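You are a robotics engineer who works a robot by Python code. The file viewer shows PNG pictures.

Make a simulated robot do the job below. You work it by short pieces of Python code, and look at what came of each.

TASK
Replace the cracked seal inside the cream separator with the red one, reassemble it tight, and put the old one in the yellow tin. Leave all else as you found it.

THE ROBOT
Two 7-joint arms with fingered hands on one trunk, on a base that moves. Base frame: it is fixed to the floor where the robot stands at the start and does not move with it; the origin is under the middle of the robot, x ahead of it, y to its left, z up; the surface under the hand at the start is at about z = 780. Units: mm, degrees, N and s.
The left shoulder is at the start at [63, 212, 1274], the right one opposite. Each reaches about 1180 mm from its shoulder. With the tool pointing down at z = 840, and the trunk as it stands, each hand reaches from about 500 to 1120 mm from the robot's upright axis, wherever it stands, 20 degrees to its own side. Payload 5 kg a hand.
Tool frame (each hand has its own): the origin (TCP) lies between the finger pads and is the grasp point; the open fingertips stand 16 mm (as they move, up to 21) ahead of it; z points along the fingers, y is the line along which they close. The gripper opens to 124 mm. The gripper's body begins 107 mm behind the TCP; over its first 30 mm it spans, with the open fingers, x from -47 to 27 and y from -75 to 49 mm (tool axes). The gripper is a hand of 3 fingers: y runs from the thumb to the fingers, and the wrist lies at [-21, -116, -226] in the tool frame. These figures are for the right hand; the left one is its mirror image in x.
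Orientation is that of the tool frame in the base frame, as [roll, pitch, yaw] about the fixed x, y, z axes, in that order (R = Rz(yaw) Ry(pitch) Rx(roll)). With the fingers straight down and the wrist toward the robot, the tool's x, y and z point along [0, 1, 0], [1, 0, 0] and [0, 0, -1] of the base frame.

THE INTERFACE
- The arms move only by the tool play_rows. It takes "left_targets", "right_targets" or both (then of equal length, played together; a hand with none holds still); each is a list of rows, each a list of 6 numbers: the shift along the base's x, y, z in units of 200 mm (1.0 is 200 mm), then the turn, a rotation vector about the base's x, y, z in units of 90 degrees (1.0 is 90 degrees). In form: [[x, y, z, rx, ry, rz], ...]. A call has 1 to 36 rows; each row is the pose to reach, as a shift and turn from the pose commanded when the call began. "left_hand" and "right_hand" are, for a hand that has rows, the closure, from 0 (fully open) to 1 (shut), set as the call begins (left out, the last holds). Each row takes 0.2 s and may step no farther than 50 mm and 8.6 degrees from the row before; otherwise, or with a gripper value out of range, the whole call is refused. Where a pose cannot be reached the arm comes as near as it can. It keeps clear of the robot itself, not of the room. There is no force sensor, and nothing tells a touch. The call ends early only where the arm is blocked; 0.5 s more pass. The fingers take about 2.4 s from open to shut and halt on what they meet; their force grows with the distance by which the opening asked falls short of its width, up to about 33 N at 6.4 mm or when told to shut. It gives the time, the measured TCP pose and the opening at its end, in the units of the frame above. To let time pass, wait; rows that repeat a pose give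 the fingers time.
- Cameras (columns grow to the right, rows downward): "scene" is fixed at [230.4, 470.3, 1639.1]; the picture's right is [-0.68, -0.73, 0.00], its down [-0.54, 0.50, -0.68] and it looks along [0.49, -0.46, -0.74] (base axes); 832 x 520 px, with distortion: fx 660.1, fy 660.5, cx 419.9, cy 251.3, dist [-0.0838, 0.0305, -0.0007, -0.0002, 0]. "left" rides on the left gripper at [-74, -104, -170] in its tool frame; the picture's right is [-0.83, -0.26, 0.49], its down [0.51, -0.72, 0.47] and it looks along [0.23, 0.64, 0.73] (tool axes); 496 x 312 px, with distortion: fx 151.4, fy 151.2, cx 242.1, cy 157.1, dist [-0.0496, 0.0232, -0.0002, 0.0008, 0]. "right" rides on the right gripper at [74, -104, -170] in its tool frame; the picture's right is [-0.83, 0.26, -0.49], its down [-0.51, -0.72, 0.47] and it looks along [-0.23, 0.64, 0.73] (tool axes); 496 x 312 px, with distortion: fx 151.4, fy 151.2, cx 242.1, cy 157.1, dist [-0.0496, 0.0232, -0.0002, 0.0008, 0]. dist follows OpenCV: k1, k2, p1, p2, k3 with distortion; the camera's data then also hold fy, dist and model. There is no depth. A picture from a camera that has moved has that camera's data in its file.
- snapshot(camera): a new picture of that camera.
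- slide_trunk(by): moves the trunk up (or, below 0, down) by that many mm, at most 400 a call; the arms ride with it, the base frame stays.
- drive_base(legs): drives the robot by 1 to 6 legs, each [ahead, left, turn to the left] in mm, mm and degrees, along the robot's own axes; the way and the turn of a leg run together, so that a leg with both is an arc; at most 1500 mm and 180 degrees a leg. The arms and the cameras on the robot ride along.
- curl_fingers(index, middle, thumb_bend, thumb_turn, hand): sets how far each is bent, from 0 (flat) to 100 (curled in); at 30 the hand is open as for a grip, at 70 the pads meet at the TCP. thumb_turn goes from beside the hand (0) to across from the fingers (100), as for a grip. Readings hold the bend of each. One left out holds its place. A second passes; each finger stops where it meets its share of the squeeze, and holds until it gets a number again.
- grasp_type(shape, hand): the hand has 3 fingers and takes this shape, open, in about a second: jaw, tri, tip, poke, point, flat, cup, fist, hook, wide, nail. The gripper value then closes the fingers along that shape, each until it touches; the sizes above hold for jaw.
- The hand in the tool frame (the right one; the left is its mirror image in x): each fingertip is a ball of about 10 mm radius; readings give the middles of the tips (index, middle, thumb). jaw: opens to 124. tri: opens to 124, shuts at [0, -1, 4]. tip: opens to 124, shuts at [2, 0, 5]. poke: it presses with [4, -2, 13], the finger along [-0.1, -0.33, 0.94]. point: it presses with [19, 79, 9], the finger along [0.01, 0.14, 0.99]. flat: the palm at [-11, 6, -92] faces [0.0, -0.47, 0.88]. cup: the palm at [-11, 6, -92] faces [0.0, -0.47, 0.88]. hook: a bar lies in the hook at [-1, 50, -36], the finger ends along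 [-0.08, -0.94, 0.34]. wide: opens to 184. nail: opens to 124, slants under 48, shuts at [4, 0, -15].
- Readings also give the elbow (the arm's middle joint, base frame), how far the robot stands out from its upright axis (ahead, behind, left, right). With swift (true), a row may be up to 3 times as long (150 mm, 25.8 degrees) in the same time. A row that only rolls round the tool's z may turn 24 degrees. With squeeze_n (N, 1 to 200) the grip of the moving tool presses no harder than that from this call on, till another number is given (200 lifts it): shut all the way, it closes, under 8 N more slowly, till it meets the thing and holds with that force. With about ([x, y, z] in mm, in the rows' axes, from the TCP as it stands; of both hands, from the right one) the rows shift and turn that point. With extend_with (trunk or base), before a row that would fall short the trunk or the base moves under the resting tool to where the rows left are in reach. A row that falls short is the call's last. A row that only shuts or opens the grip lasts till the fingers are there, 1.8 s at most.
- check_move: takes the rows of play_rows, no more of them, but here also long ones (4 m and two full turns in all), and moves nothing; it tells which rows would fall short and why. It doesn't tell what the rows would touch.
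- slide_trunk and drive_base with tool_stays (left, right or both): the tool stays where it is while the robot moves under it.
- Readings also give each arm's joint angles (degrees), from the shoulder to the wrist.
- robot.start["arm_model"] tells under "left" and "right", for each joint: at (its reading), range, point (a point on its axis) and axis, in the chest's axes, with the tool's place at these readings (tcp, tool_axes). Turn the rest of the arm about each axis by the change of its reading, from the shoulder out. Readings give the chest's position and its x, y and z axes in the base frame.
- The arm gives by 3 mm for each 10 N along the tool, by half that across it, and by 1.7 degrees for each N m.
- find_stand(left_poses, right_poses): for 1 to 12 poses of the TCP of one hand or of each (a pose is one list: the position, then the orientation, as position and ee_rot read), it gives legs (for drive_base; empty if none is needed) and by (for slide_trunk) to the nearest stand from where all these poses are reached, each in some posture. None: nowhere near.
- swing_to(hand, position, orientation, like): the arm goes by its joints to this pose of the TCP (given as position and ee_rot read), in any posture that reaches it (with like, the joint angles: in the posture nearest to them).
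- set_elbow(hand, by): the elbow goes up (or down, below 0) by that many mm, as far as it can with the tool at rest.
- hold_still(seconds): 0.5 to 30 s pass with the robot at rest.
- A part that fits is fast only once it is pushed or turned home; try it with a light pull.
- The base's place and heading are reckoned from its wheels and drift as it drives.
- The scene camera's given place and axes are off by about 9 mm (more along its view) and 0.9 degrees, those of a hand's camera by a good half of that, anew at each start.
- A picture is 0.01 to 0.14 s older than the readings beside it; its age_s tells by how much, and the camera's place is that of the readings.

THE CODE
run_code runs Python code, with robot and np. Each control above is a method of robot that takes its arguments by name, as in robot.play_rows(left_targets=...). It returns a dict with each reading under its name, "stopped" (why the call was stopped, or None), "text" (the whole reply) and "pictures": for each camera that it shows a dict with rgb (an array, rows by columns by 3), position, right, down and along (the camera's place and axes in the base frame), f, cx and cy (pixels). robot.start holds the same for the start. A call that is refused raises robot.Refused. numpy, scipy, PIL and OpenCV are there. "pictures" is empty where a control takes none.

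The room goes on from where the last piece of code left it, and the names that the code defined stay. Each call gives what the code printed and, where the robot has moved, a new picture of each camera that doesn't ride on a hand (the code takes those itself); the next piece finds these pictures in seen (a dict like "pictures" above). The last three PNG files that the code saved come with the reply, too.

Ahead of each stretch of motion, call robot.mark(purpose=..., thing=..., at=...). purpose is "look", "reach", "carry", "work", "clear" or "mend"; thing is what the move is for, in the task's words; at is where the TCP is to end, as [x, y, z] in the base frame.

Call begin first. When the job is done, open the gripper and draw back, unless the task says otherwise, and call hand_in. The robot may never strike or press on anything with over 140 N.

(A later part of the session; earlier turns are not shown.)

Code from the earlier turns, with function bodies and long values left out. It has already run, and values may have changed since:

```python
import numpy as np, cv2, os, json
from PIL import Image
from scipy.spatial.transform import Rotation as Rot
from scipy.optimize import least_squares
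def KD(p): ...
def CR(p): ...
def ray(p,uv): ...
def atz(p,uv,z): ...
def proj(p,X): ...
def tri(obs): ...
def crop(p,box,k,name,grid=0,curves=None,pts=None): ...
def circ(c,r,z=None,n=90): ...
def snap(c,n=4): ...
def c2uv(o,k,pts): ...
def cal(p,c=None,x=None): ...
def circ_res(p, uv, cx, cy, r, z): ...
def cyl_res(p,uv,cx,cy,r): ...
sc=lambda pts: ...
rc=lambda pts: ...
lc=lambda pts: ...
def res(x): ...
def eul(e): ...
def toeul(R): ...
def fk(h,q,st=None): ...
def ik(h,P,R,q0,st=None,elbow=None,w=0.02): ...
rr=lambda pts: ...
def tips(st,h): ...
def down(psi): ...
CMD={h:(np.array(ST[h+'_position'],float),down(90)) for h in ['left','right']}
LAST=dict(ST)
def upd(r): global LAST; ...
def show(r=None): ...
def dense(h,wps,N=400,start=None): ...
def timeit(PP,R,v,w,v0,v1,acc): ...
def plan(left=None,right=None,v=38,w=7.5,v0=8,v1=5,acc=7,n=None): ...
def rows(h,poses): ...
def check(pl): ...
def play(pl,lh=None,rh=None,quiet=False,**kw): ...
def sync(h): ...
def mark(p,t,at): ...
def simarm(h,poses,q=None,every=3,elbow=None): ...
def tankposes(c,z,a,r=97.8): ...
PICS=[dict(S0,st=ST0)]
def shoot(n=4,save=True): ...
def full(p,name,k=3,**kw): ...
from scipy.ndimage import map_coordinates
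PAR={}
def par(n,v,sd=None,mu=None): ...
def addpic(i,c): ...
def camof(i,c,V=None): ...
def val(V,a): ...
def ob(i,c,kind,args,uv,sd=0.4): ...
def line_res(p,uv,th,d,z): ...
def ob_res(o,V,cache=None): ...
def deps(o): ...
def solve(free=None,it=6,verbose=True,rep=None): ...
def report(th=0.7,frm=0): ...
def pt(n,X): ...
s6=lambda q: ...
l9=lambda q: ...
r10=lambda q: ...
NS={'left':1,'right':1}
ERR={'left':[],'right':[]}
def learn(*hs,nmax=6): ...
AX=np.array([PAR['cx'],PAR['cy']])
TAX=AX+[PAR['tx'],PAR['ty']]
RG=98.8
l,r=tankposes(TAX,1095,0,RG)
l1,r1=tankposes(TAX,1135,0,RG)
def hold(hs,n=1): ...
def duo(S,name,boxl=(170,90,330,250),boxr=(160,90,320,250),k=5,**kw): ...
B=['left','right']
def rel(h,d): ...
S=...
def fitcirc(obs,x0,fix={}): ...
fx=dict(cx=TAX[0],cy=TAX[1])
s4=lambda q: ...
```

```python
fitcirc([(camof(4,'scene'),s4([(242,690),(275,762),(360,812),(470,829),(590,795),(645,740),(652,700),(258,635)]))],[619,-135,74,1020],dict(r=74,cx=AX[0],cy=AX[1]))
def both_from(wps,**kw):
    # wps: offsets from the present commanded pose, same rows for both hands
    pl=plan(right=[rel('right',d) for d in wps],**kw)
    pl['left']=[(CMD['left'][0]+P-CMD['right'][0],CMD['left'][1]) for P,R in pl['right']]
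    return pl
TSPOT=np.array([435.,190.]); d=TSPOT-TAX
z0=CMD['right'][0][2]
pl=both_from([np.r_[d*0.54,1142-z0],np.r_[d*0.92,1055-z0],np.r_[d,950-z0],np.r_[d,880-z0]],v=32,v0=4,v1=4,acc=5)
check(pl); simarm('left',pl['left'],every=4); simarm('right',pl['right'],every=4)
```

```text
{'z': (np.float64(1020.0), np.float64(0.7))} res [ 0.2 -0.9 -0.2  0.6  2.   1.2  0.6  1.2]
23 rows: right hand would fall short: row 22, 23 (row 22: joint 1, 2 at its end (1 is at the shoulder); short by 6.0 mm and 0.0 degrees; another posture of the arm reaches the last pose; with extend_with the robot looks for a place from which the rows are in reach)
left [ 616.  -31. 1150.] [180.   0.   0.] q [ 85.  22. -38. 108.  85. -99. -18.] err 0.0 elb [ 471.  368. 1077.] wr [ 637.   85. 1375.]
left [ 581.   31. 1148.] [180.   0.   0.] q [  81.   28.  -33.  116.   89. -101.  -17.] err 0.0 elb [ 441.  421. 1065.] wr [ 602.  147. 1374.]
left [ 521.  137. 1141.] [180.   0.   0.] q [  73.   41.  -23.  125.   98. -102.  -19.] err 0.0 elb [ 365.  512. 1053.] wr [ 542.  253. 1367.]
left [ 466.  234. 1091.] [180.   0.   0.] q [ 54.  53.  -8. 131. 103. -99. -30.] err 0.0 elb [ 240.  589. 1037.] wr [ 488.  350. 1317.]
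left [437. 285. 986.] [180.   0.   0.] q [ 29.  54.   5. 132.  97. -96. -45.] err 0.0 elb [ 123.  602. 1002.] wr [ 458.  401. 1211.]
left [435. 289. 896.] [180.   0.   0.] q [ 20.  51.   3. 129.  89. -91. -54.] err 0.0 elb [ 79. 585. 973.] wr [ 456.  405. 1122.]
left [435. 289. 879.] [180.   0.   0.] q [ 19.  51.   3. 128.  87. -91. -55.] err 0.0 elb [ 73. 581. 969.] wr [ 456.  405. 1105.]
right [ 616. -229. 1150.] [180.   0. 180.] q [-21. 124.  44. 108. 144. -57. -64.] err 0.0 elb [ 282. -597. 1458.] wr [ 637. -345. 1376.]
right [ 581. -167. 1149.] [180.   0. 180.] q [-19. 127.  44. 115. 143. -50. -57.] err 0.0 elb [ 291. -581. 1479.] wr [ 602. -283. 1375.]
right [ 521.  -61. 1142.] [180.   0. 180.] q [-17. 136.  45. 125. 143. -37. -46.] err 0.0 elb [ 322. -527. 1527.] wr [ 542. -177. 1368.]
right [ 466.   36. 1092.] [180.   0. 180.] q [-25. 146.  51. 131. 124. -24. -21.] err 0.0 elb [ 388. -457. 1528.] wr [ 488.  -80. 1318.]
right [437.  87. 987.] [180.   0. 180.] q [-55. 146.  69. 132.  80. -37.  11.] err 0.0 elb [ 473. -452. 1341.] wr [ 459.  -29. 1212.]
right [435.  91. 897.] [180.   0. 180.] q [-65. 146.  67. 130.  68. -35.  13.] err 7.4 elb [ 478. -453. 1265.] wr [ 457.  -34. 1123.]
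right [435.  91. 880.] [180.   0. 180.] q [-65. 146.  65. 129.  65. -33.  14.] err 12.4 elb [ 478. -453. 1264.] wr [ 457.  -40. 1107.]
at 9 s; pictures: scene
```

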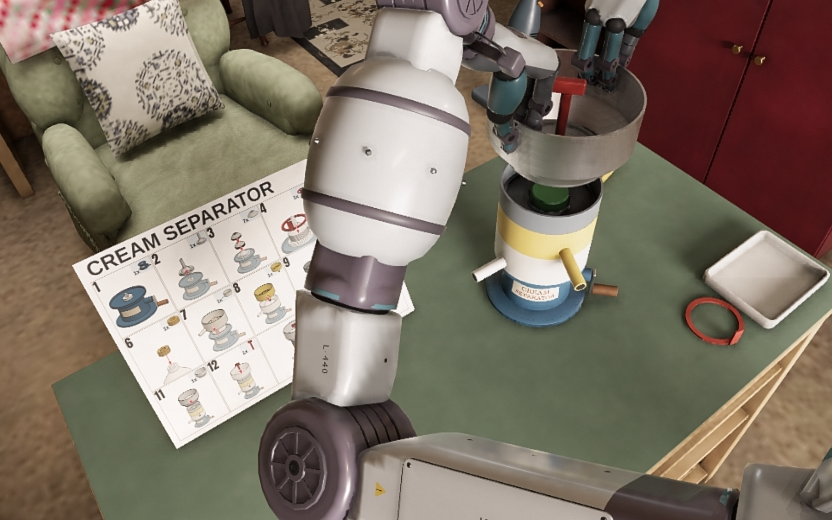

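```python
TSPOT=np.array([420.,110.]); d=TSPOT-TAX
pl=both_from([np.r_[d*0.6,1145-z0],np.r_[d*0.95,1075-z0],np.r_[d,975-z0],np.r_[d,874-z0]],v=32,v0=4,v1=4,acc=5)
ext={h:pl[h]+[(pl[h][-1][0]+[0,0,-25],pl[h][-1][1])] for h in B}
if check(ext):
    mark('carry','tank of the cream separator',pl['right'][-1][0]+[0,0,-11])
    play(pl)
    S=shoot()
    duo(S,'d.png',boxl=(170,70,400,270),boxr=(100,70,330,270),k=4,grid=20,curves=[circ(TSPOT,PAR['Rt'],874+25.3)])
    crop(cal(S['scene']),(460,130,640,340),6,'s.png',10)
```

```text
23 rows: every row is in reach
t 14.1 stopped None trunk [-465.0, 98.0]
  left [419.4, 206.2, 870.0] [-179.9, 0.1, -0.2] cmd [419.8 209.2 873.1] open 1.2 jaw elbow [114.2, 607.7, 1010.3] 
     q [27.8, 57.3, -16.9, 133.2, 83.7, -77.1, -44.6] tips [[-7.7, 8.3, 4.8], [16.3, 11.5, 4.4], [-0.1, -9.4, 2.6]]
  right [421.9, 10.4, 873.2] [-180.0, -0.2, 179.8] cmd [420.1  10.9 874. ] open 1.1 jaw elbow [453.0, -492.0, 1317.4] 
     q [-56.3, 141.0, 51.6, 133.3, 63.4, -25.1, 13.2] tips [[8.1, 9.6, 3.9], [-15.3, 12.0, 3.9], [0.0, -10.6, 2.6]]
pics # 5
at 14 s; pictures: scene, d.png, s.png
```

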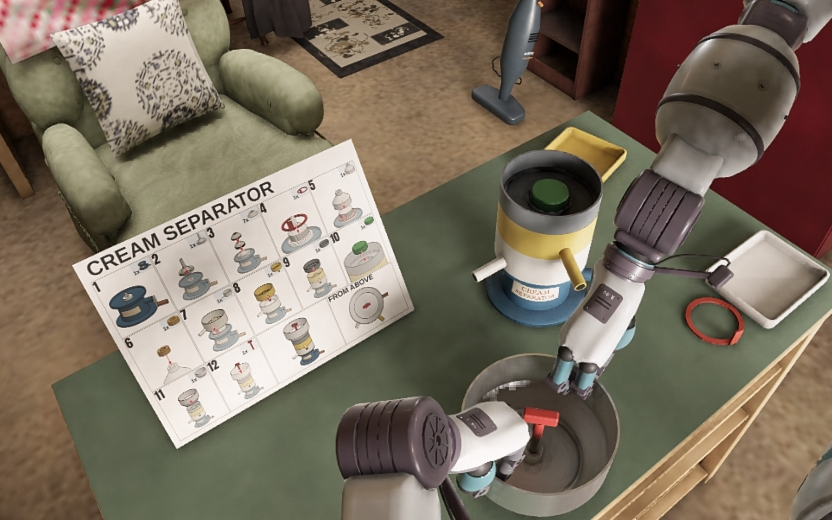

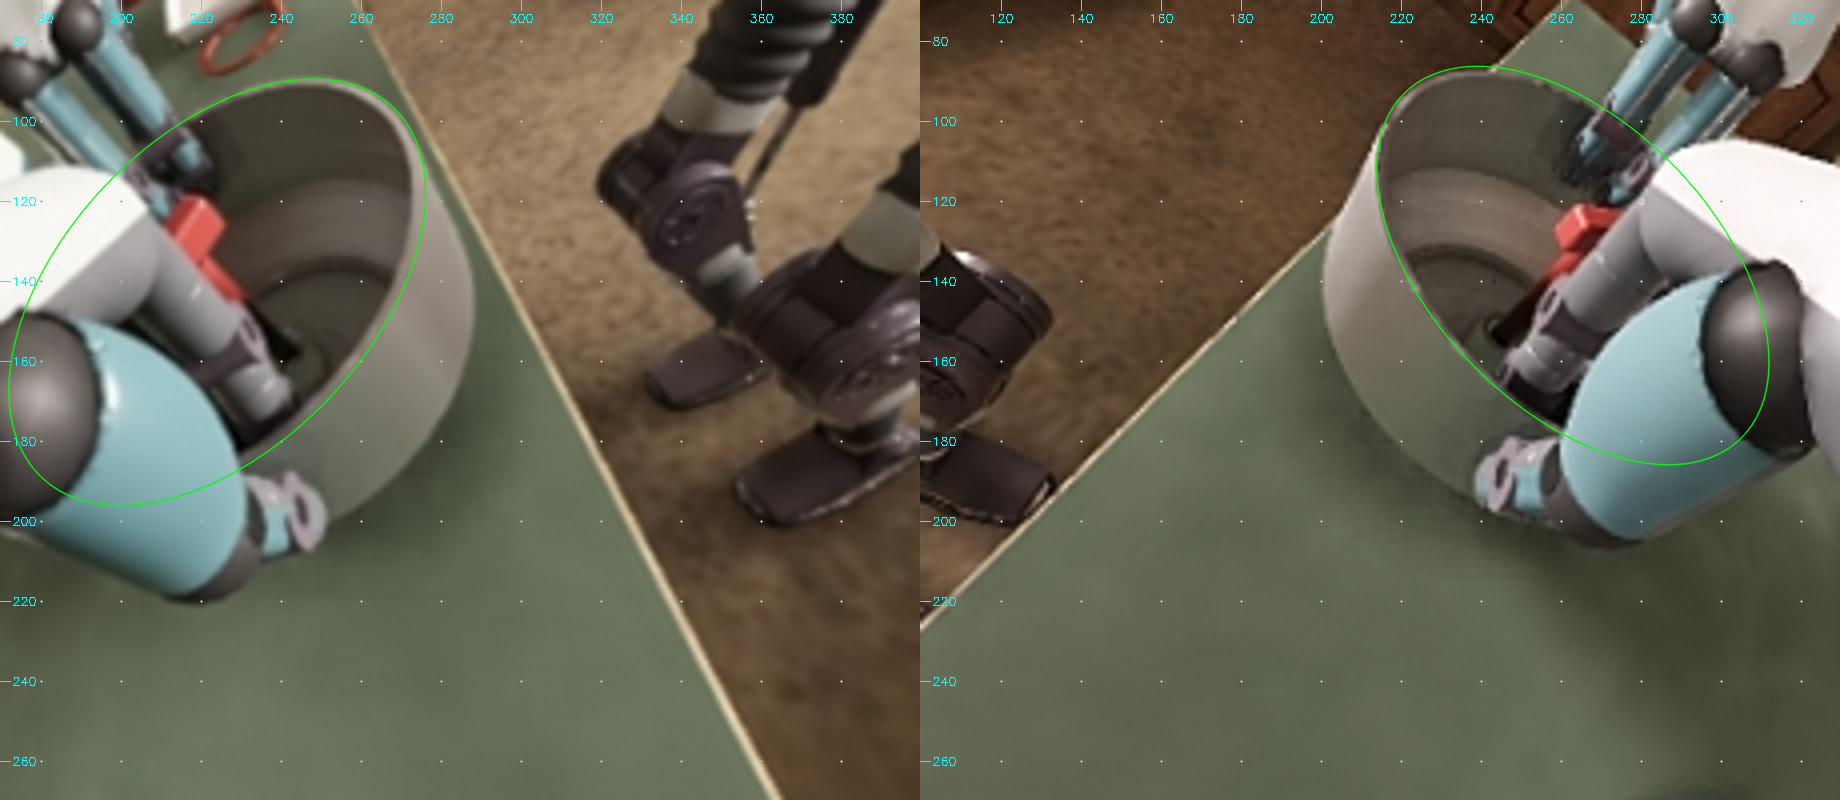

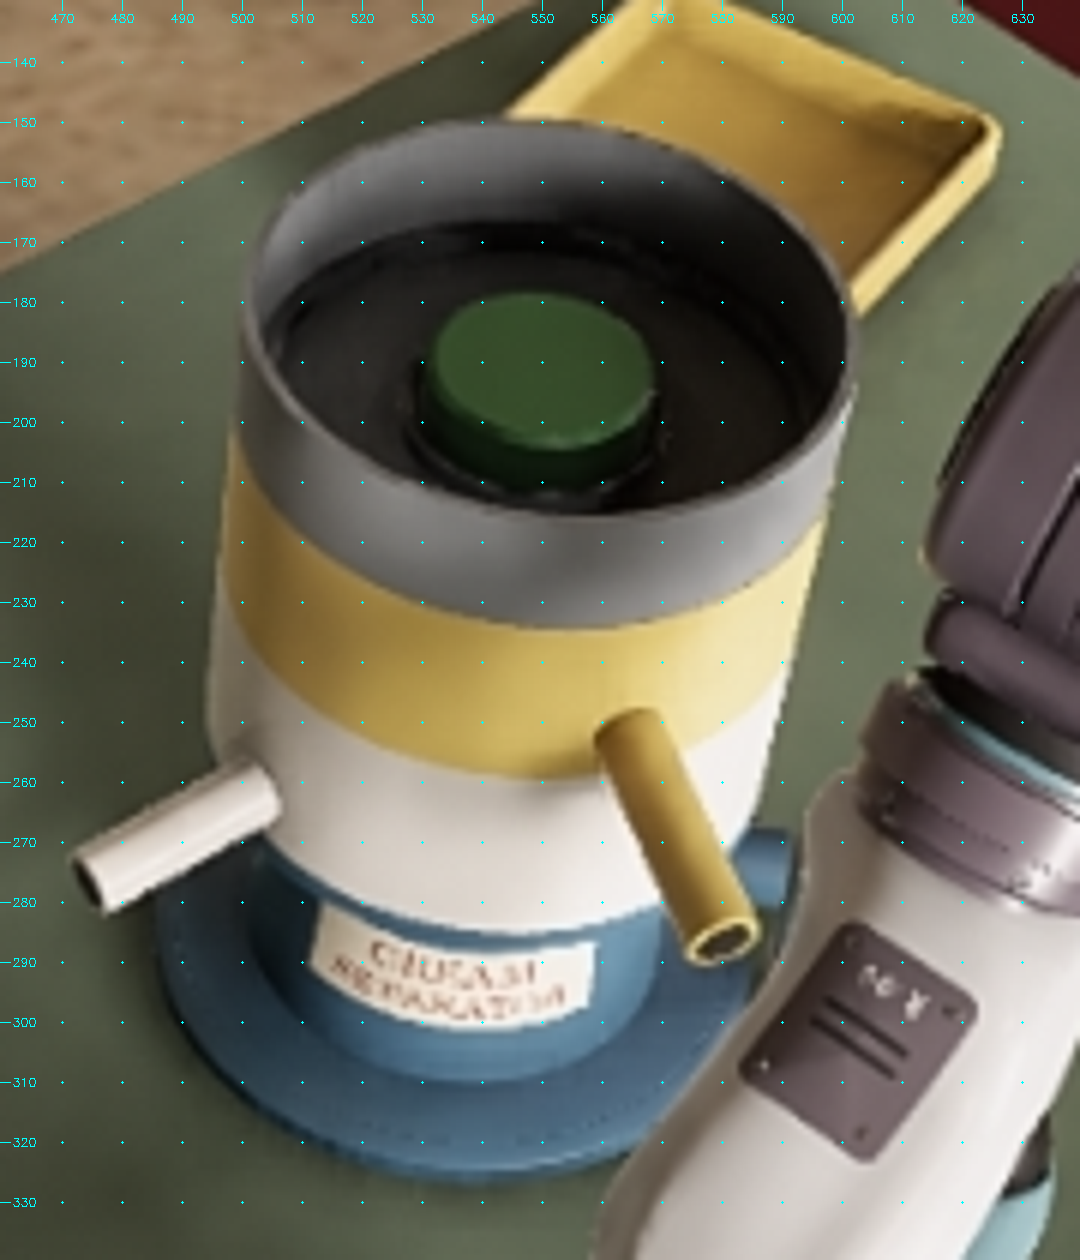

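```python
def shift(pa,pb,box,init=(0,0)):
    x0,y0,x1,y1=box
    ga=cv2.cvtColor(pa['rgb'],cv2.COLOR_RGB2GRAY).astype(np.float32); gb=cv2.cvtColor(pb['rgb'],cv2.COLOR_RGB2GRAY).astype(np.float32)
    A=cv2.GaussianBlur(pa['rgb'].astype(np.float32),(0,0),0.8); Bm=cv2.GaussianBlur(pb['rgb'].astype(np.float32),(0,0),0.8)
    T=A[y0:y1,x0:x1]; m=14; xi,yi=int(round(init[0])),int(round(init[1]))
    X0,Y0=max(x0+xi-m,0),max(y0+yi-m,0)
    c=cv2.matchTemplate(Bm[Y0:y1+yi+m,X0:x1+xi+m],T,cv2.TM_CCOEFF_NORMED); j,i=np.unravel_index(c.argmax(),c.shape)
    d0=np.array([X0+i-x0,Y0+j-y0],float); yy,xx=np.mgrid[y0:y1,x0:x1]
    def f(d):
        W=np.stack([map_coordinates(Bm[...,k],[yy+d[1],xx+d[0]],order=1) for k in range(3)],-1)
        a=(W-W.mean((0,1))).ravel(); b=(T-T.mean((0,1))).ravel(); return a/np.linalg.norm(a)-b/np.linalg.norm(b)
    s_=least_squares(f,d0+0.1,diff_step=None,x_scale=1,jac='3-point')
    return s_.x,1-s_.cost
def dz_of(pa,pb,X,half=10,guess=0):
    q=cal(pa); uv=proj(q,X)[0]; g=proj(q,np.array(X)+[0,0,1])[0]-uv
    u,v=int(uv[0]),int(uv[1]); d,cc=shift(pa,pb,(u-half,v-half,u+half,v+half),g*guess)
    return round(float(d@g/(g@g)),1),d.round(2),round(cc,3)
Sa=S
play(both_from([(0,0,-13)],v=4,v0=3,v1=2,acc=2))
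S=shoot()
print('plug',dz_of(Sa['scene'],S['scene'],[412,104,912],10,-12))
for a in (150,200,-20): print('rim',a,dz_of(Sa['scene'],S['scene'],np.r_[TSPOT+100*np.array([np.cos(np.radians(a)),np.sin(np.radians(a))]),898],14,-12))
for h in B: print(h,fk(h,LAST[h+'_joint angles'],LAST)[0].round(1),fk(h,Sa['st'][h+'_joint angles'],Sa['st'])[0].round(1))
crop(cal(S['scene']),(440,330,650,520),5,'s.png',20,pts=[[412,104,900]])
```

```text
t 15.2 stopped None trunk [-465.0, 98.0]
  left [420.6, 208.9, 860.8] [-179.9, 0.0, -0.2] cmd [419.8 209.2 860.1] open 1.2 jaw elbow [111.7, 608.9, 1011.8] 
     q [27.0, 57.3, -17.2, 132.5, 83.1, -76.4, -45.7] tips [[-7.7, 8.3, 4.8], [16.3, 11.5, 4.4], [-0.1, -9.4, 2.6]]
  right [419.8, 10.4, 862.4] [180.0, -0.1, 179.9] cmd [420.1  10.9 861. ] open 1.1 jaw elbow [453.5, -493.2, 1304.0] 
     q [-58.1, 141.1, 51.8, 132.9, 61.1, -25.2, 14.2] tips [[8.1, 9.6, 3.9], [-15.3, 12.0, 3.9], [-0.2, -8.8, 2.4]]
pics # 6
plug (-13.3, array([-1.08,  5.34]), np.float32(0.997))
rim 150 (-16.7, array([-2.7 ,  5.48]), np.float32(0.995))
rim 200 (-11.7, array([-1.48,  4.5 ]), np.float32(0.987))
rim -20 (-13.3, array([-1.17,  5.44]), np.float32(0.991))
left [420.  209.4 860.7] [420.  205.4 871. ]
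right [419.1  11.7 862. ] [422.4   8.6 873.4]
at 15 s; pictures: scene, s.png
```

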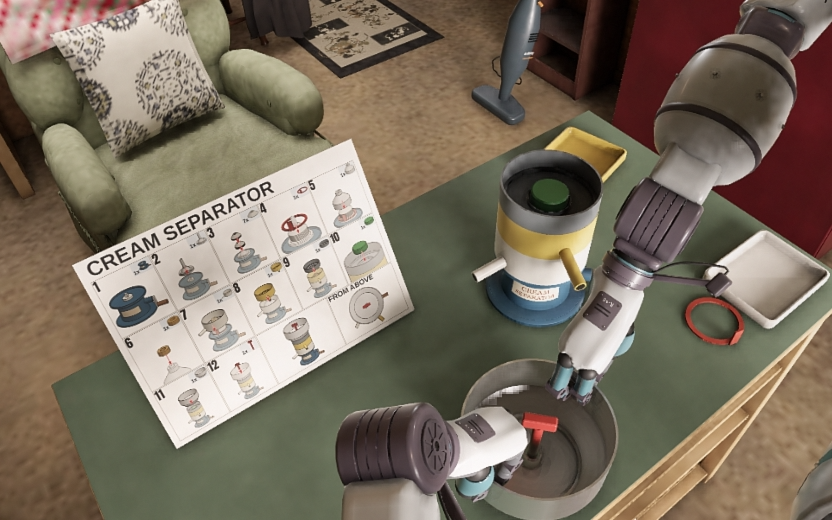

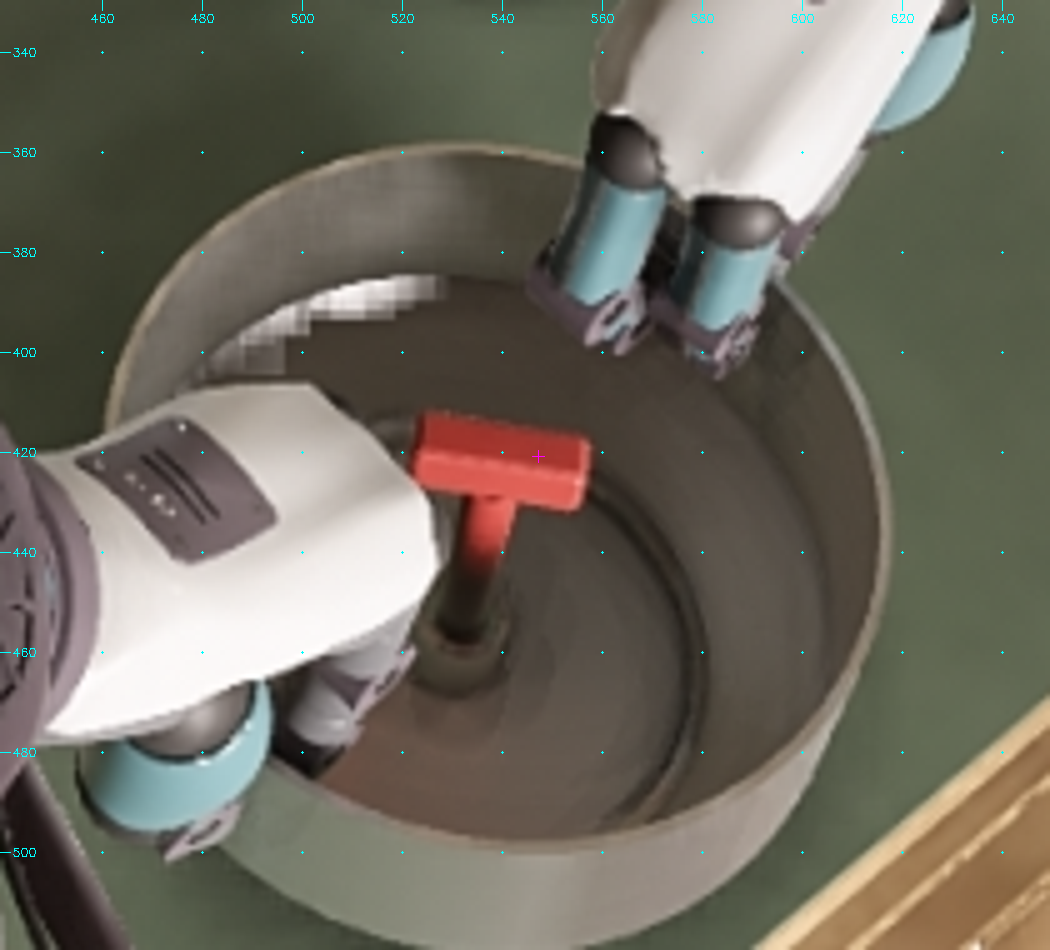

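```python
Sa=S
play(both_from([(0,0,-5)],v=3,v0=2,v1=2,acc=2))
S=shoot()
print('plug',dz_of(Sa['scene'],S['scene'],[412,106,897],12,-3))
for a in (200,-20): print('rim',a,dz_of(Sa['scene'],S['scene'],np.r_[TSPOT+100*np.array([np.cos(np.radians(a)),np.sin(np.radians(a))]),886],14,-3))
print('in hand',shift(Sa['left'],S['left'],(240,84,280,110)),shift(Sa['right'],S['right'],(208,80,245,110)))
```

```text
t 16.0 stopped None trunk [-465.0, 98.0]
  left [420.0, 207.8, 860.7] [-179.9, -0.1, 0.0] cmd [419.8 209.2 855.1] open 1.3 jaw elbow [111.0, 603.8, 1008.4] 
     q [26.8, 57.2, -17.2, 132.4, 82.9, -76.1, -45.8] tips [[-8.8, 8.7, 3.4], [16.3, 11.5, 4.4], [1.0, -9.0, 3.4]]
  right [418.7, 11.3, 861.5] [179.7, -0.1, 179.8] cmd [420.1  10.9 856. ] open 1.3 jaw elbow [453.5, -493.2, 1304.0] 
     q [-58.2, 141.1, 51.7, 132.7, 60.9, -25.0, 14.2] tips [[8.1, 9.6, 3.9], [-15.3, 12.0, 3.9], [-0.2, -8.8, 2.4]]
pics # 7
plug (-0.2, array([0.01, 0.09]), np.float32(0.999))
rim 200 (-0.0, array([0.03, 0.02]), np.float32(0.998))
rim -20 (-0.1, array([0.05, 0.05]), np.float32(0.999))
in hand (array([-0.22573961, -0.33462973]), np.float32(0.99445015)) (array([ 0.1057433 , -0.00182077]), np.float32(0.9873007))
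at 16 s; pictures: scene
```

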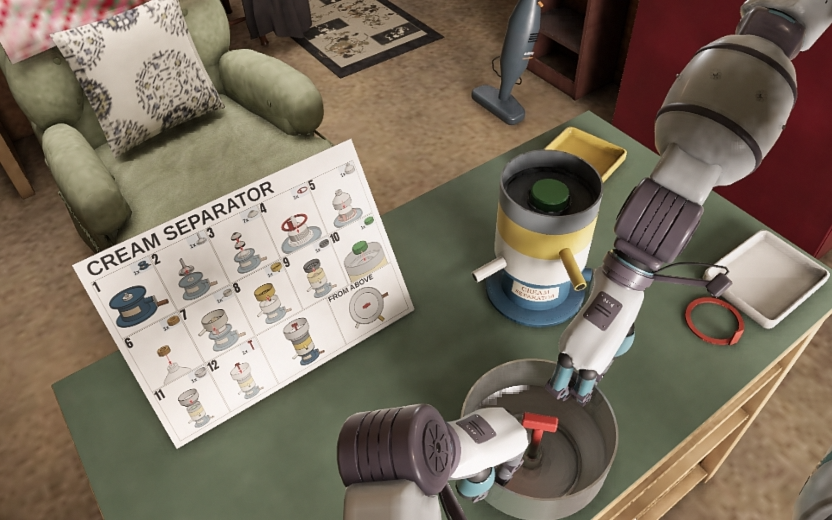

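```python
TANK_REST={h:(CMD[h][0]+[0,0,5.5],CMD[h][1].copy()) for h in B}
mark('clear','tank of the cream separator',CMD['left'][0]+[0,0,85])
pl={h:[rel(h,(0,0,3)),rel(h,(0,0,5)),rel(h,(0,0,9))] for h in B}
pu=plan(left=[rel('left',(0,0,85))],right=[rel('right',(0,0,85))],v=25,v0=10,v1=20)
pl={h:pl[h]+[x for x in pu[h] if x[0][2]>pl[h][-1][0][2]+5] for h in B}
play(pl,lh=0.6,rh=0.6,quiet=True)
PSI=105
pl=plan(right=[((440,-10,1050),165),((530,-80,1085),135),(np.r_[AX,1070],PSI)],v0=18)
if check(pl):
    mark('reach','grey float chamber of the cream separator',np.r_[AX,1070])
    play(pl,rh=0.0,quiet=True)
    upd(robot.grasp_type(shape='wide',hand='right')); show(); learn('right')
    S=shoot()
    full(S['right'],'r.png',grid=20,curves=[circ(AX,74,1020)])
    crop(cal(S['scene']),(440,40,700,340),4,'s.png',20,pts=list(tips(LAST,'right')))
```

```text
14 rows: every row is in reach
t 21.9 stopped None trunk [-465.0, 98.0]
  left [421.1, 210.5, 942.7] [-179.9, -0.1, -0.2] cmd [419.8 209.2 940.1] open 49.7 jaw elbow [139.5, 617.2, 1031.5] 
     q [33.7, 59.2, -13.7, 136.4, 90.3, -81.4, -39.1] tips [[-8.5, 33.5, 5.3], [15.7, 33.7, 5.2], [-0.5, -36.2, 3.5]]
  right [620.5, -135.5, 1068.9] [179.9, 0.2, 105.2] cmd [ 618.8 -135.2 1070. ] open 182.5 wide elbow [339.9, -573.0, 1421.4] 
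     q [-34.2, 127.4, 56.2, 130.5, 62.6, -55.6, 72.4] tips [[9.3, 100.0, -17.6], [-16.2, 100.4, -16.6], [-1.0, -102.6, -18.7]]
pics # 8
at 22 s; pictures: scene, r.png, s.png
```

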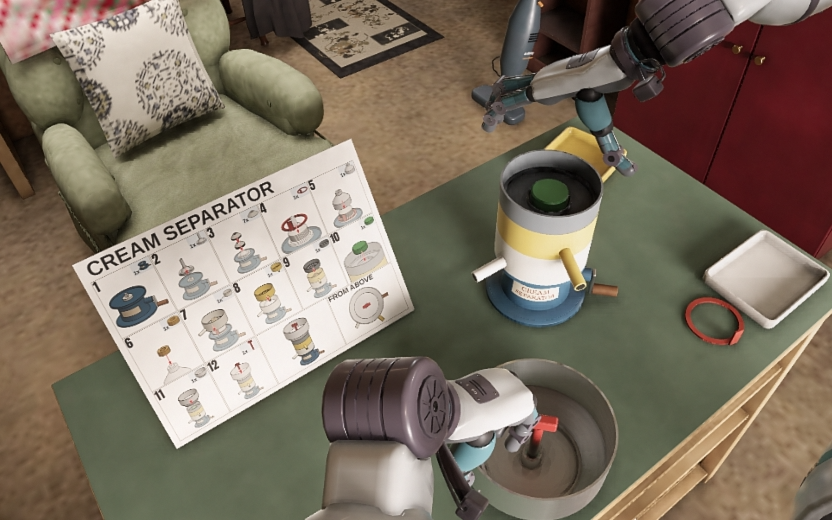

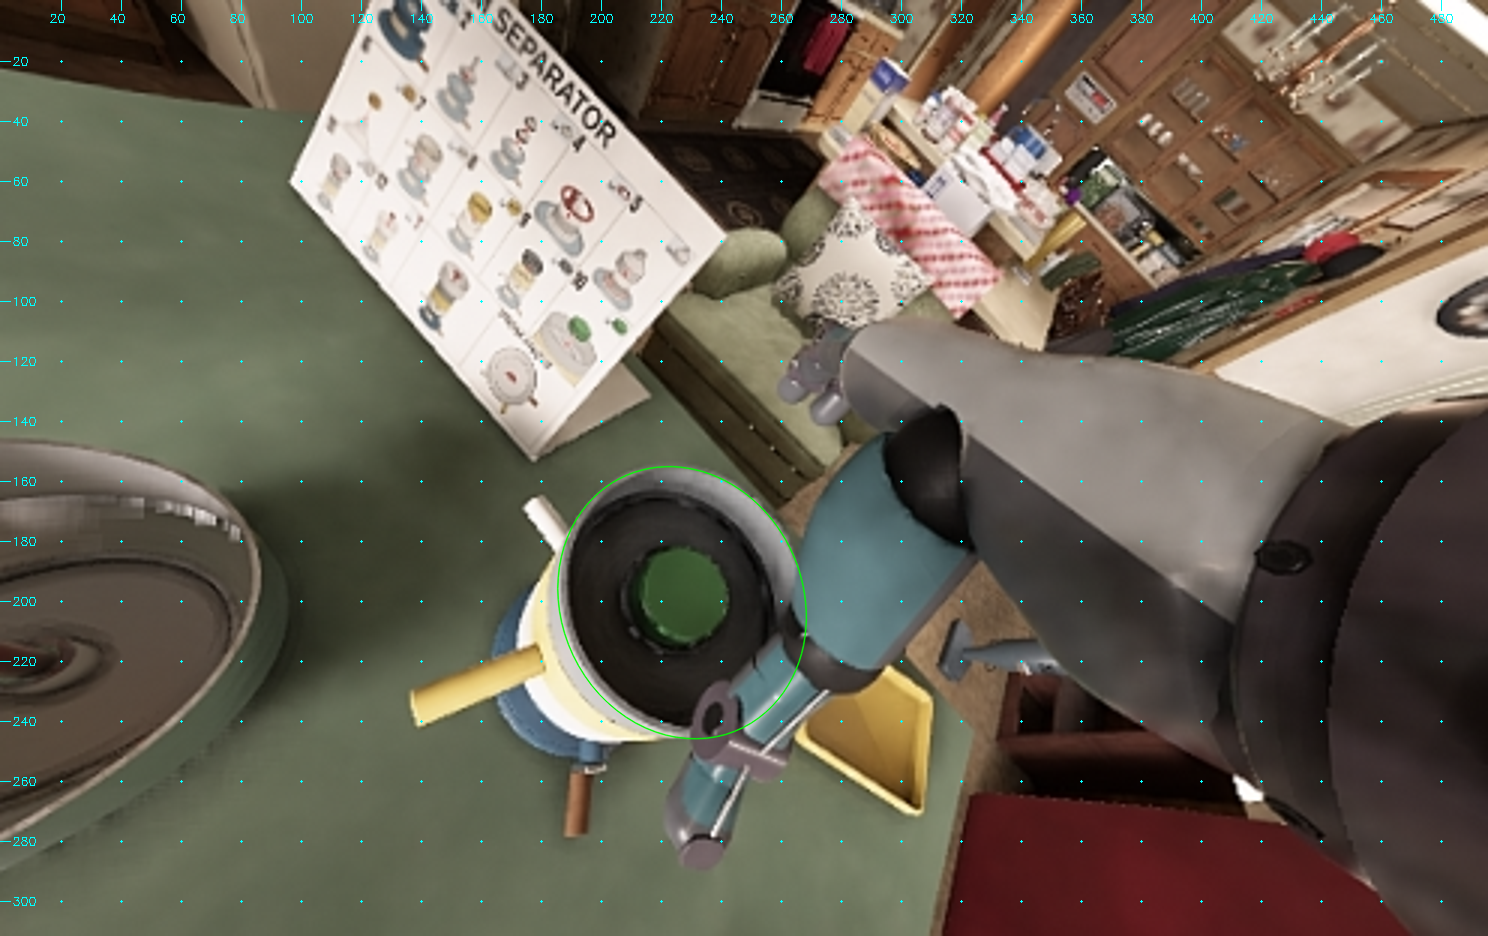

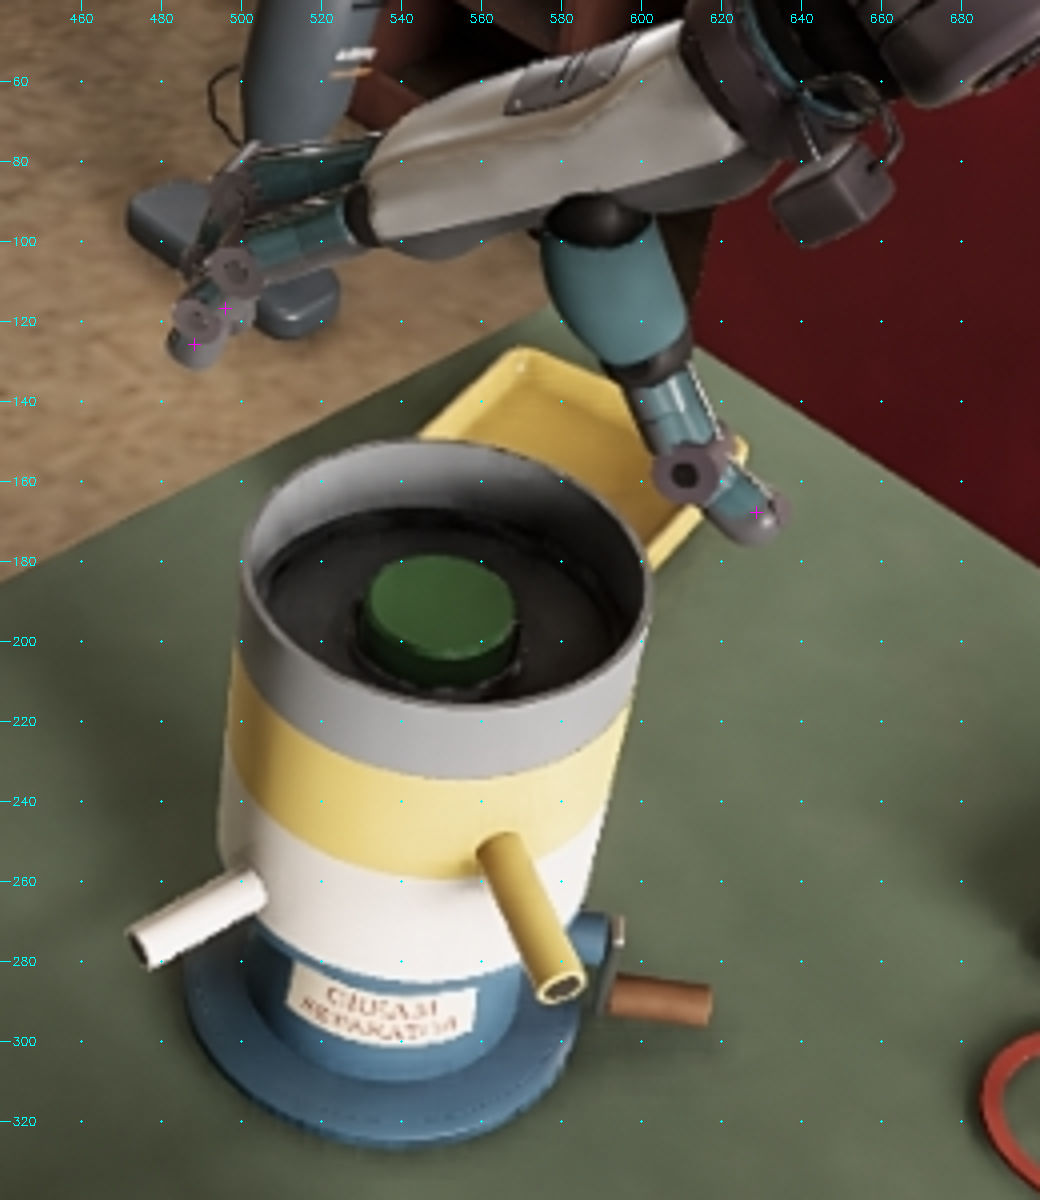

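```python
def gp(h,c,z,psi,ox=-1.5,oy=0):
    R=down(psi); ox=ox if h=='right' else -ox
    return (np.r_[np.array(c)[:2],z]-R@np.array([ox,oy,0]),R)
g=gp('right',AX,1003,PSI)
mark('reach','grey float chamber of the cream separator',g[0])
play(plan(right=[g],v=22),quiet=True); learn('right')
S1=shoot()
play(hold(['right']),rh=1,squeeze_n=12)
S=shoot(); GREY_GRIP=(CMD['right'][0].copy(),CMD['right'][1].copy()); GREY_PIC=len(PICS)-1
print('moved in scene',shift(S1['scene'],S['scene'],(530,205,570,240)))
crop(cal(S['right']),(150,90,330,270),6,'r.png',20,curves=[circ(AX,74,1020)])
crop(cal(S['scene']),(460,100,660,300),5,'s.png',20,pts=list(tips(LAST,'right')))
```

```text
pics # 9
t 25.9 stopped None trunk [-465.0, 98.0]
  left [421.1, 210.8, 942.6] [-180.0, 0.0, -0.1] cmd [419.8 209.2 940.1] open 49.7 jaw elbow [139.5, 617.2, 1031.5] 
     q [33.7, 59.2, -13.7, 136.3, 90.3, -81.4, -39.2] tips [[-8.5, 33.5, 5.3], [15.7, 33.7, 5.2], [-0.5, -36.2, 3.5]]
  right [618.7, -132.6, 1003.2] [179.6, 0.1, 105.3] cmd [ 618.3 -133.9 1002.6] open 144.0 wide elbow [362.0, -563.7, 1393.3] 
     q [-40.3, 128.7, 53.5, 130.5, 52.1, -53.7, 78.7] tips [[8.9, 77.2, -0.5], [-14.8, 75.7, 2.4], [0.4, -85.8, -5.9]]
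pics # 10
moved in scene (array([1.24046642, 0.23916311]), np.float32(0.99910927))
at 26 s; pictures: scene, r.png, s.png
```

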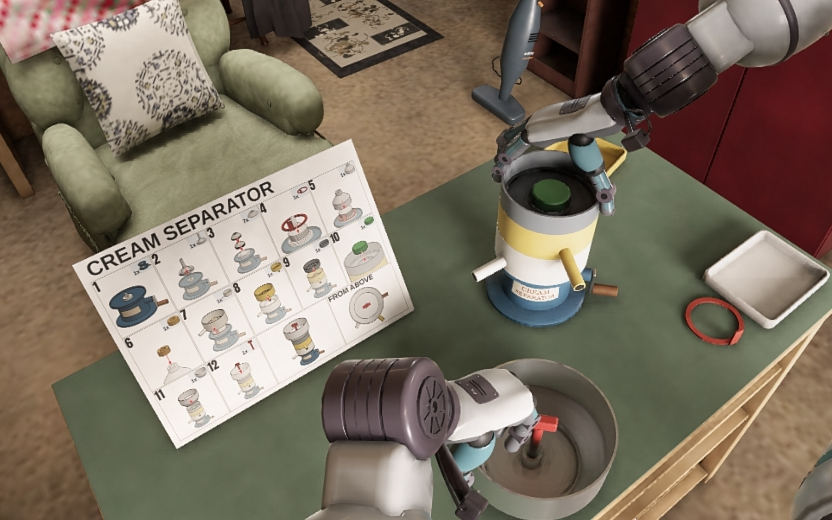

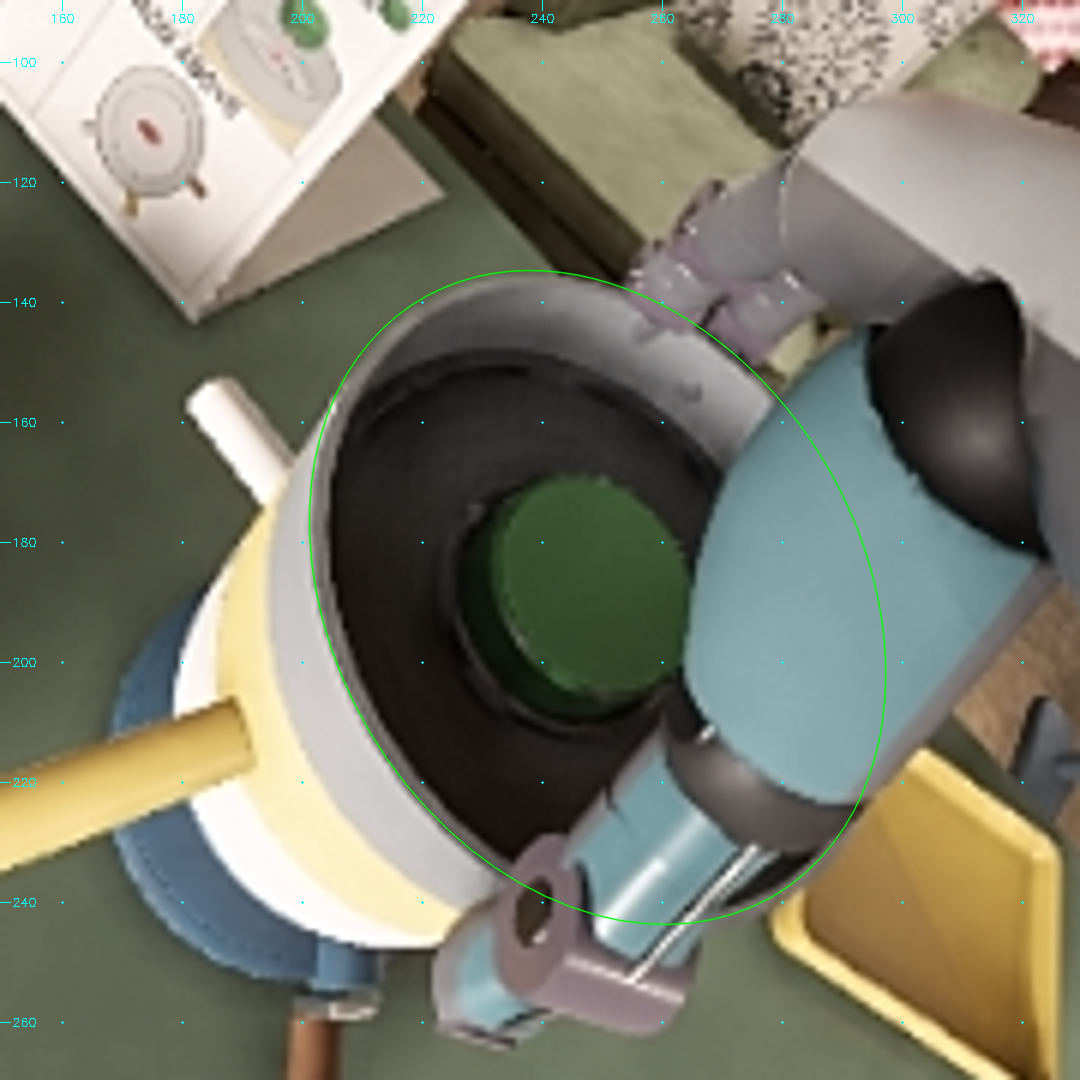

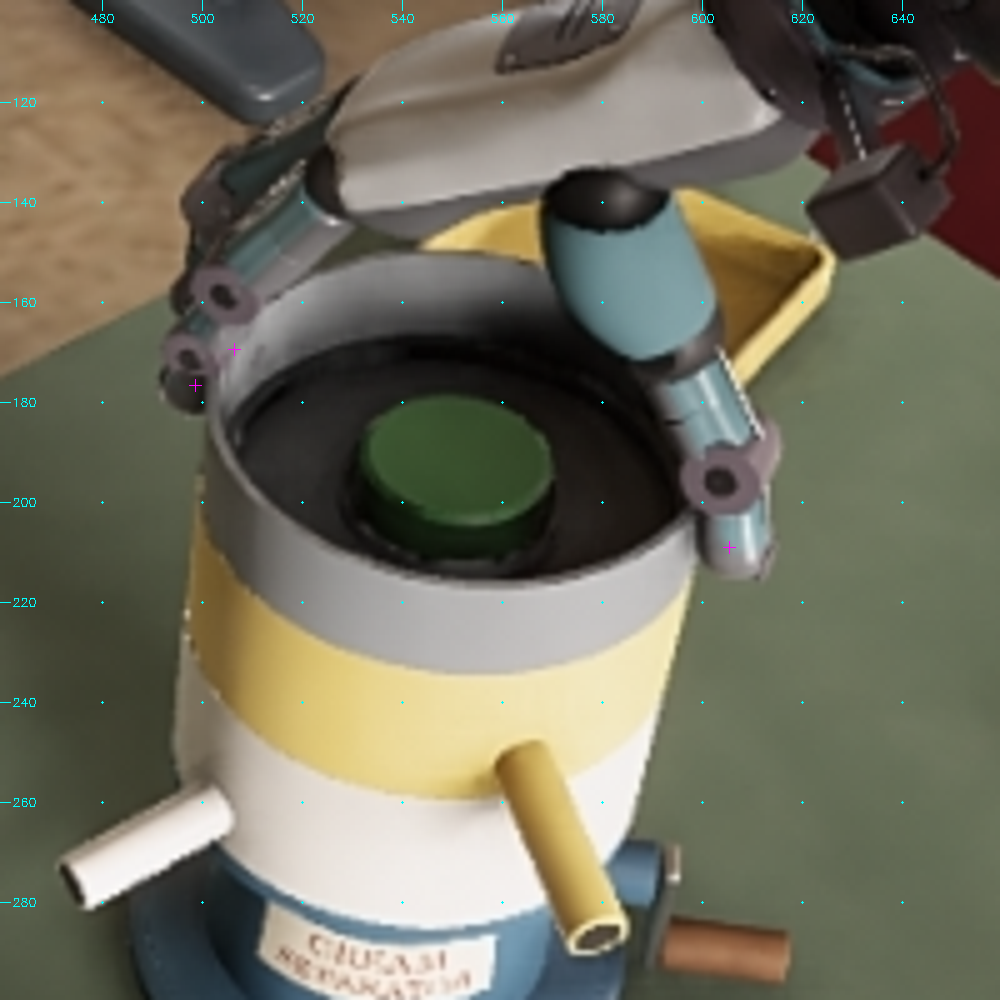

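```python
mark('carry','grey float chamber of the cream separator',CMD['right'][0]+[0,0,45])
play(plan(right=[rel('right',(0,0,45))],v=16,v0=3,acc=4))
Sa=S;S=shoot()
print('in hand',shift(Sa['right'],S['right'],(225,160,262,215)),shift(Sa['right'],S['right'],(215,128,250,155)))
crop(cal(S['right']),(150,90,330,270),6,'r.png',20,curves=[circ(AX,74,1065)])
crop(cal(S['scene']),(460,80,660,300),5,'s.png',20,curves=[circ(AX,74,1065)])
```

```text
t 27.5 stopped None trunk [-465.0, 98.0]
  left [421.0, 210.4, 942.8] [-179.9, 0.0, -0.2] cmd [419.8 209.2 940.1] open 49.7 jaw elbow [142.6, 619.5, 1026.5] 
     q [34.0, 59.3, -13.5, 136.5, 90.5, -81.5, -39.0] tips [[-8.5, 33.5, 5.3], [15.7, 33.7, 5.2], [-0.5, -36.2, 3.5]]
  right [616.3, -132.3, 1048.0] [179.8, 0.2, 105.1] cmd [ 618.3 -133.9 1047.6] open 134.1 wide elbow [346.0, -569.7, 1416.2] 
     q [-35.2, 128.1, 54.9, 131.0, 59.5, -55.0, 75.0] tips [[8.9, 77.6, 2.0], [-16.3, 73.0, 3.9], [1.0, -82.7, -4.0]]
pics # 11
in hand (array([-4.5651463 , -0.75869893]), np.float32(0.8034311)) (array([-1.97479594,  4.35300639]), np.float32(0.92972493))
at 28 s; pictures: scene, r.png, s.png
```

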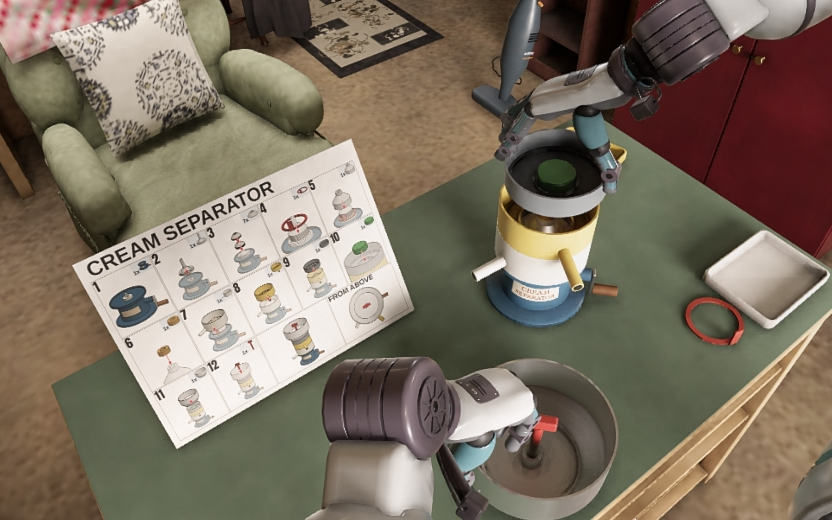

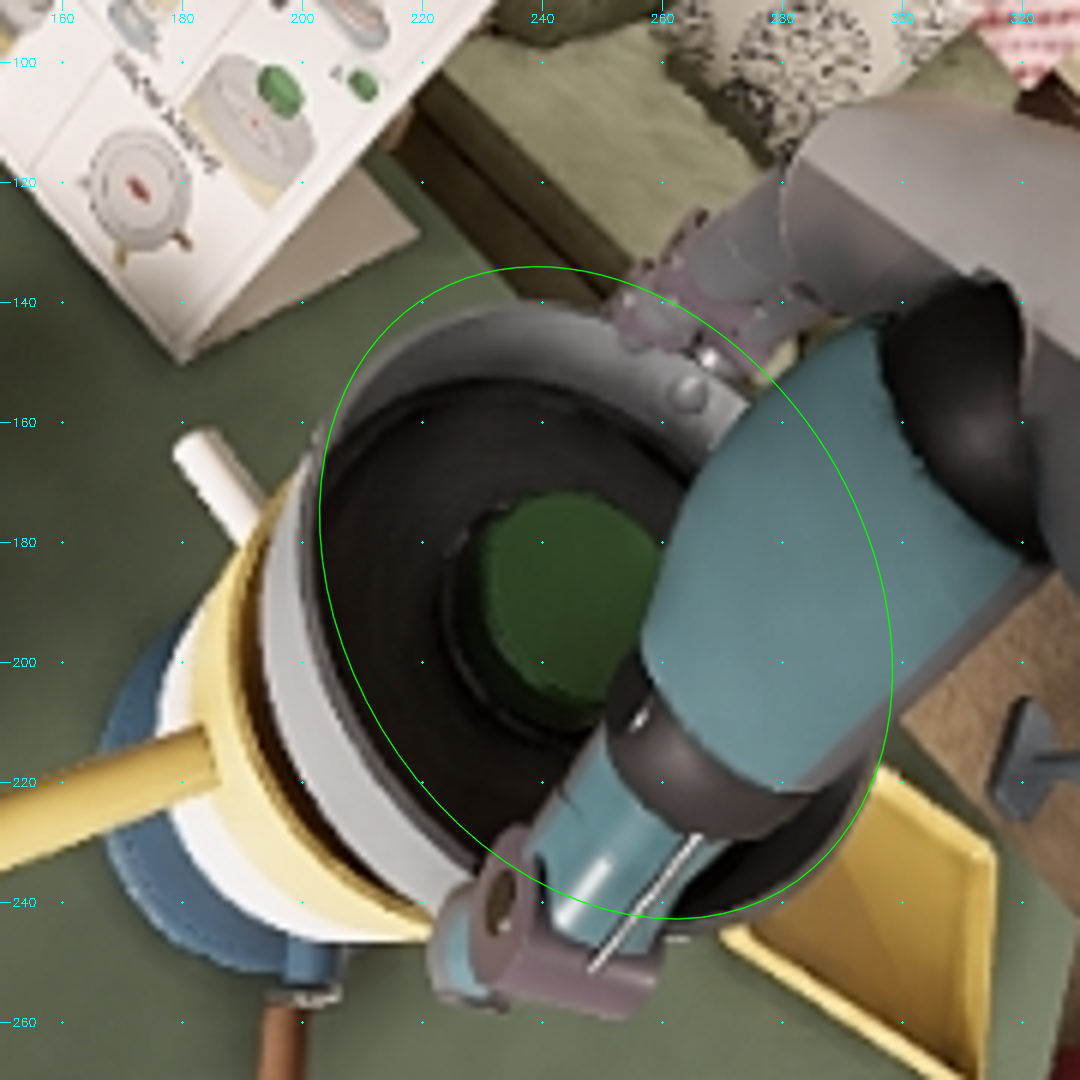

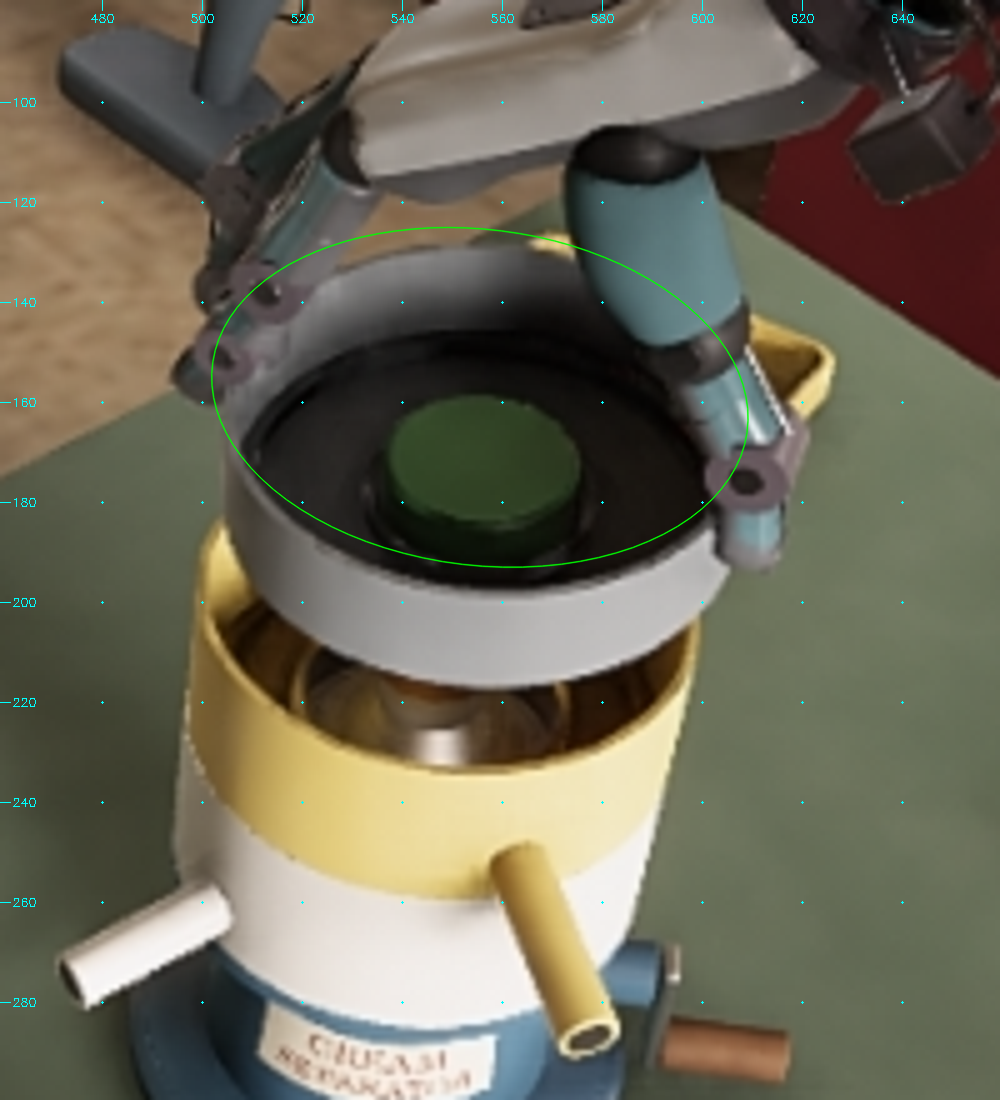

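```python
def ring3(c,rv,r,dz=0,n=120):
    R=Rot.from_rotvec(np.radians([rv[0],rv[1],0])).as_matrix()
    return circ([0,0,dz],r,n=n)@R.T+np.array(c)
def ring_res(p,uv,c,rv,r,dz=0):
    R=Rot.from_rotvec(np.radians([rv[0],rv[1],0])).as_matrix()
    q=dict(p); q['position']=(np.array(p['position'])-c)@R
    for a in ('right','down','along'): q[a]=np.array(p[a])@R
    return circ_res(q,np.array(uv,float).reshape(-1,2),0,0,r,dz)
def fitpose(obs,c0,tilt_sd=20):
    f=lambda x:np.concatenate([ring_res(p,uv,x[:3],x[3:],r,dz) for p,uv,r,dz in obs]+[x[3:]/tilt_sd*0.4])
    s_=least_squares(f,np.r_[c0,0,0],loss='soft_l1',f_scale=0.6)
    sd=np.sqrt(np.diag(np.linalg.inv(s_.jac.T@s_.jac)))*0.4
    print('pose',s_.x.round(1),'sd',sd.round(1),'res',s_.fun.round(1)); return s_.x
i=len(PICS)-1
r6=lambda q:c2uv((150,90),6,q); s5=lambda q:c2uv((460,80),5,q)
x=fitpose([(camof(i,'right'),r6([(540,303),(440,322),(360,385),(305,520),(310,640),(370,780),(450,862),(750,922),(850,835),(878,760),(700,365)]),74,0),
 (camof(i,'scene'),s5([(470,245),(370,262),(222,440),(270,510),(380,570),(500,591),(620,572),(690,530)]),74,0),
 (camof(i,'scene'),s5([(260,595),(350,655),(480,686),(600,675),(700,610)]),74,-34)],[619,-135,1056])
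Rg=Rot.from_rotvec(np.radians([x[3],x[4],0])).as_matrix()
tl=(tips(LAST,'right')-x[:3])@Rg
print('tips in ring frame: r',np.hypot(tl[:,0],tl[:,1]).round(1),'z',tl[:,2].round(1))
print(LAST['right_bend'],PICS[10]['st']['right_bend'],PICS[9]['st']['right_bend'])
crop(cal(S['scene']),(485,105,625,225),9,'s.png',20,curves=[ring3(x[:3],x[3:],74)],pts=list(tips(LAST,'right')))
crop(cal(PICS[10]['scene']),(485,125,625,245),9,'s2.png',20,pts=list(tips(PICS[10]['st'],'right')))
crop(cal(S['left']),(215,60,335,180),9,'l.png',20)
```

```text
pose [ 615.3 -137.3 1057.9   -3.1    1.9] sd [0.4 0.4 0.5 0.3 0.4] res [-0.4  0.4  0.9  0.3 -0.7 -1.4 -0.7  0.5 -0.2 -0.3  0.  -0.1  0.2 -0.9
  0.1  0.7  0.4  0.6  2.  -0.3 -0.  -0.5 -1.1  0.6 -0.1  0. ]
tips in ring frame: r [81.4 76.6 80.3] z [ -7.4 -10.5  -9.6]
[27.0, 29.0, 5.0, 97.0] [29.0, 28.0, 0.0, 100.0] [15.0, 16.0, 0.0, 100.0]
at 28 s; pictures: s.png, s2.png, l.png
```

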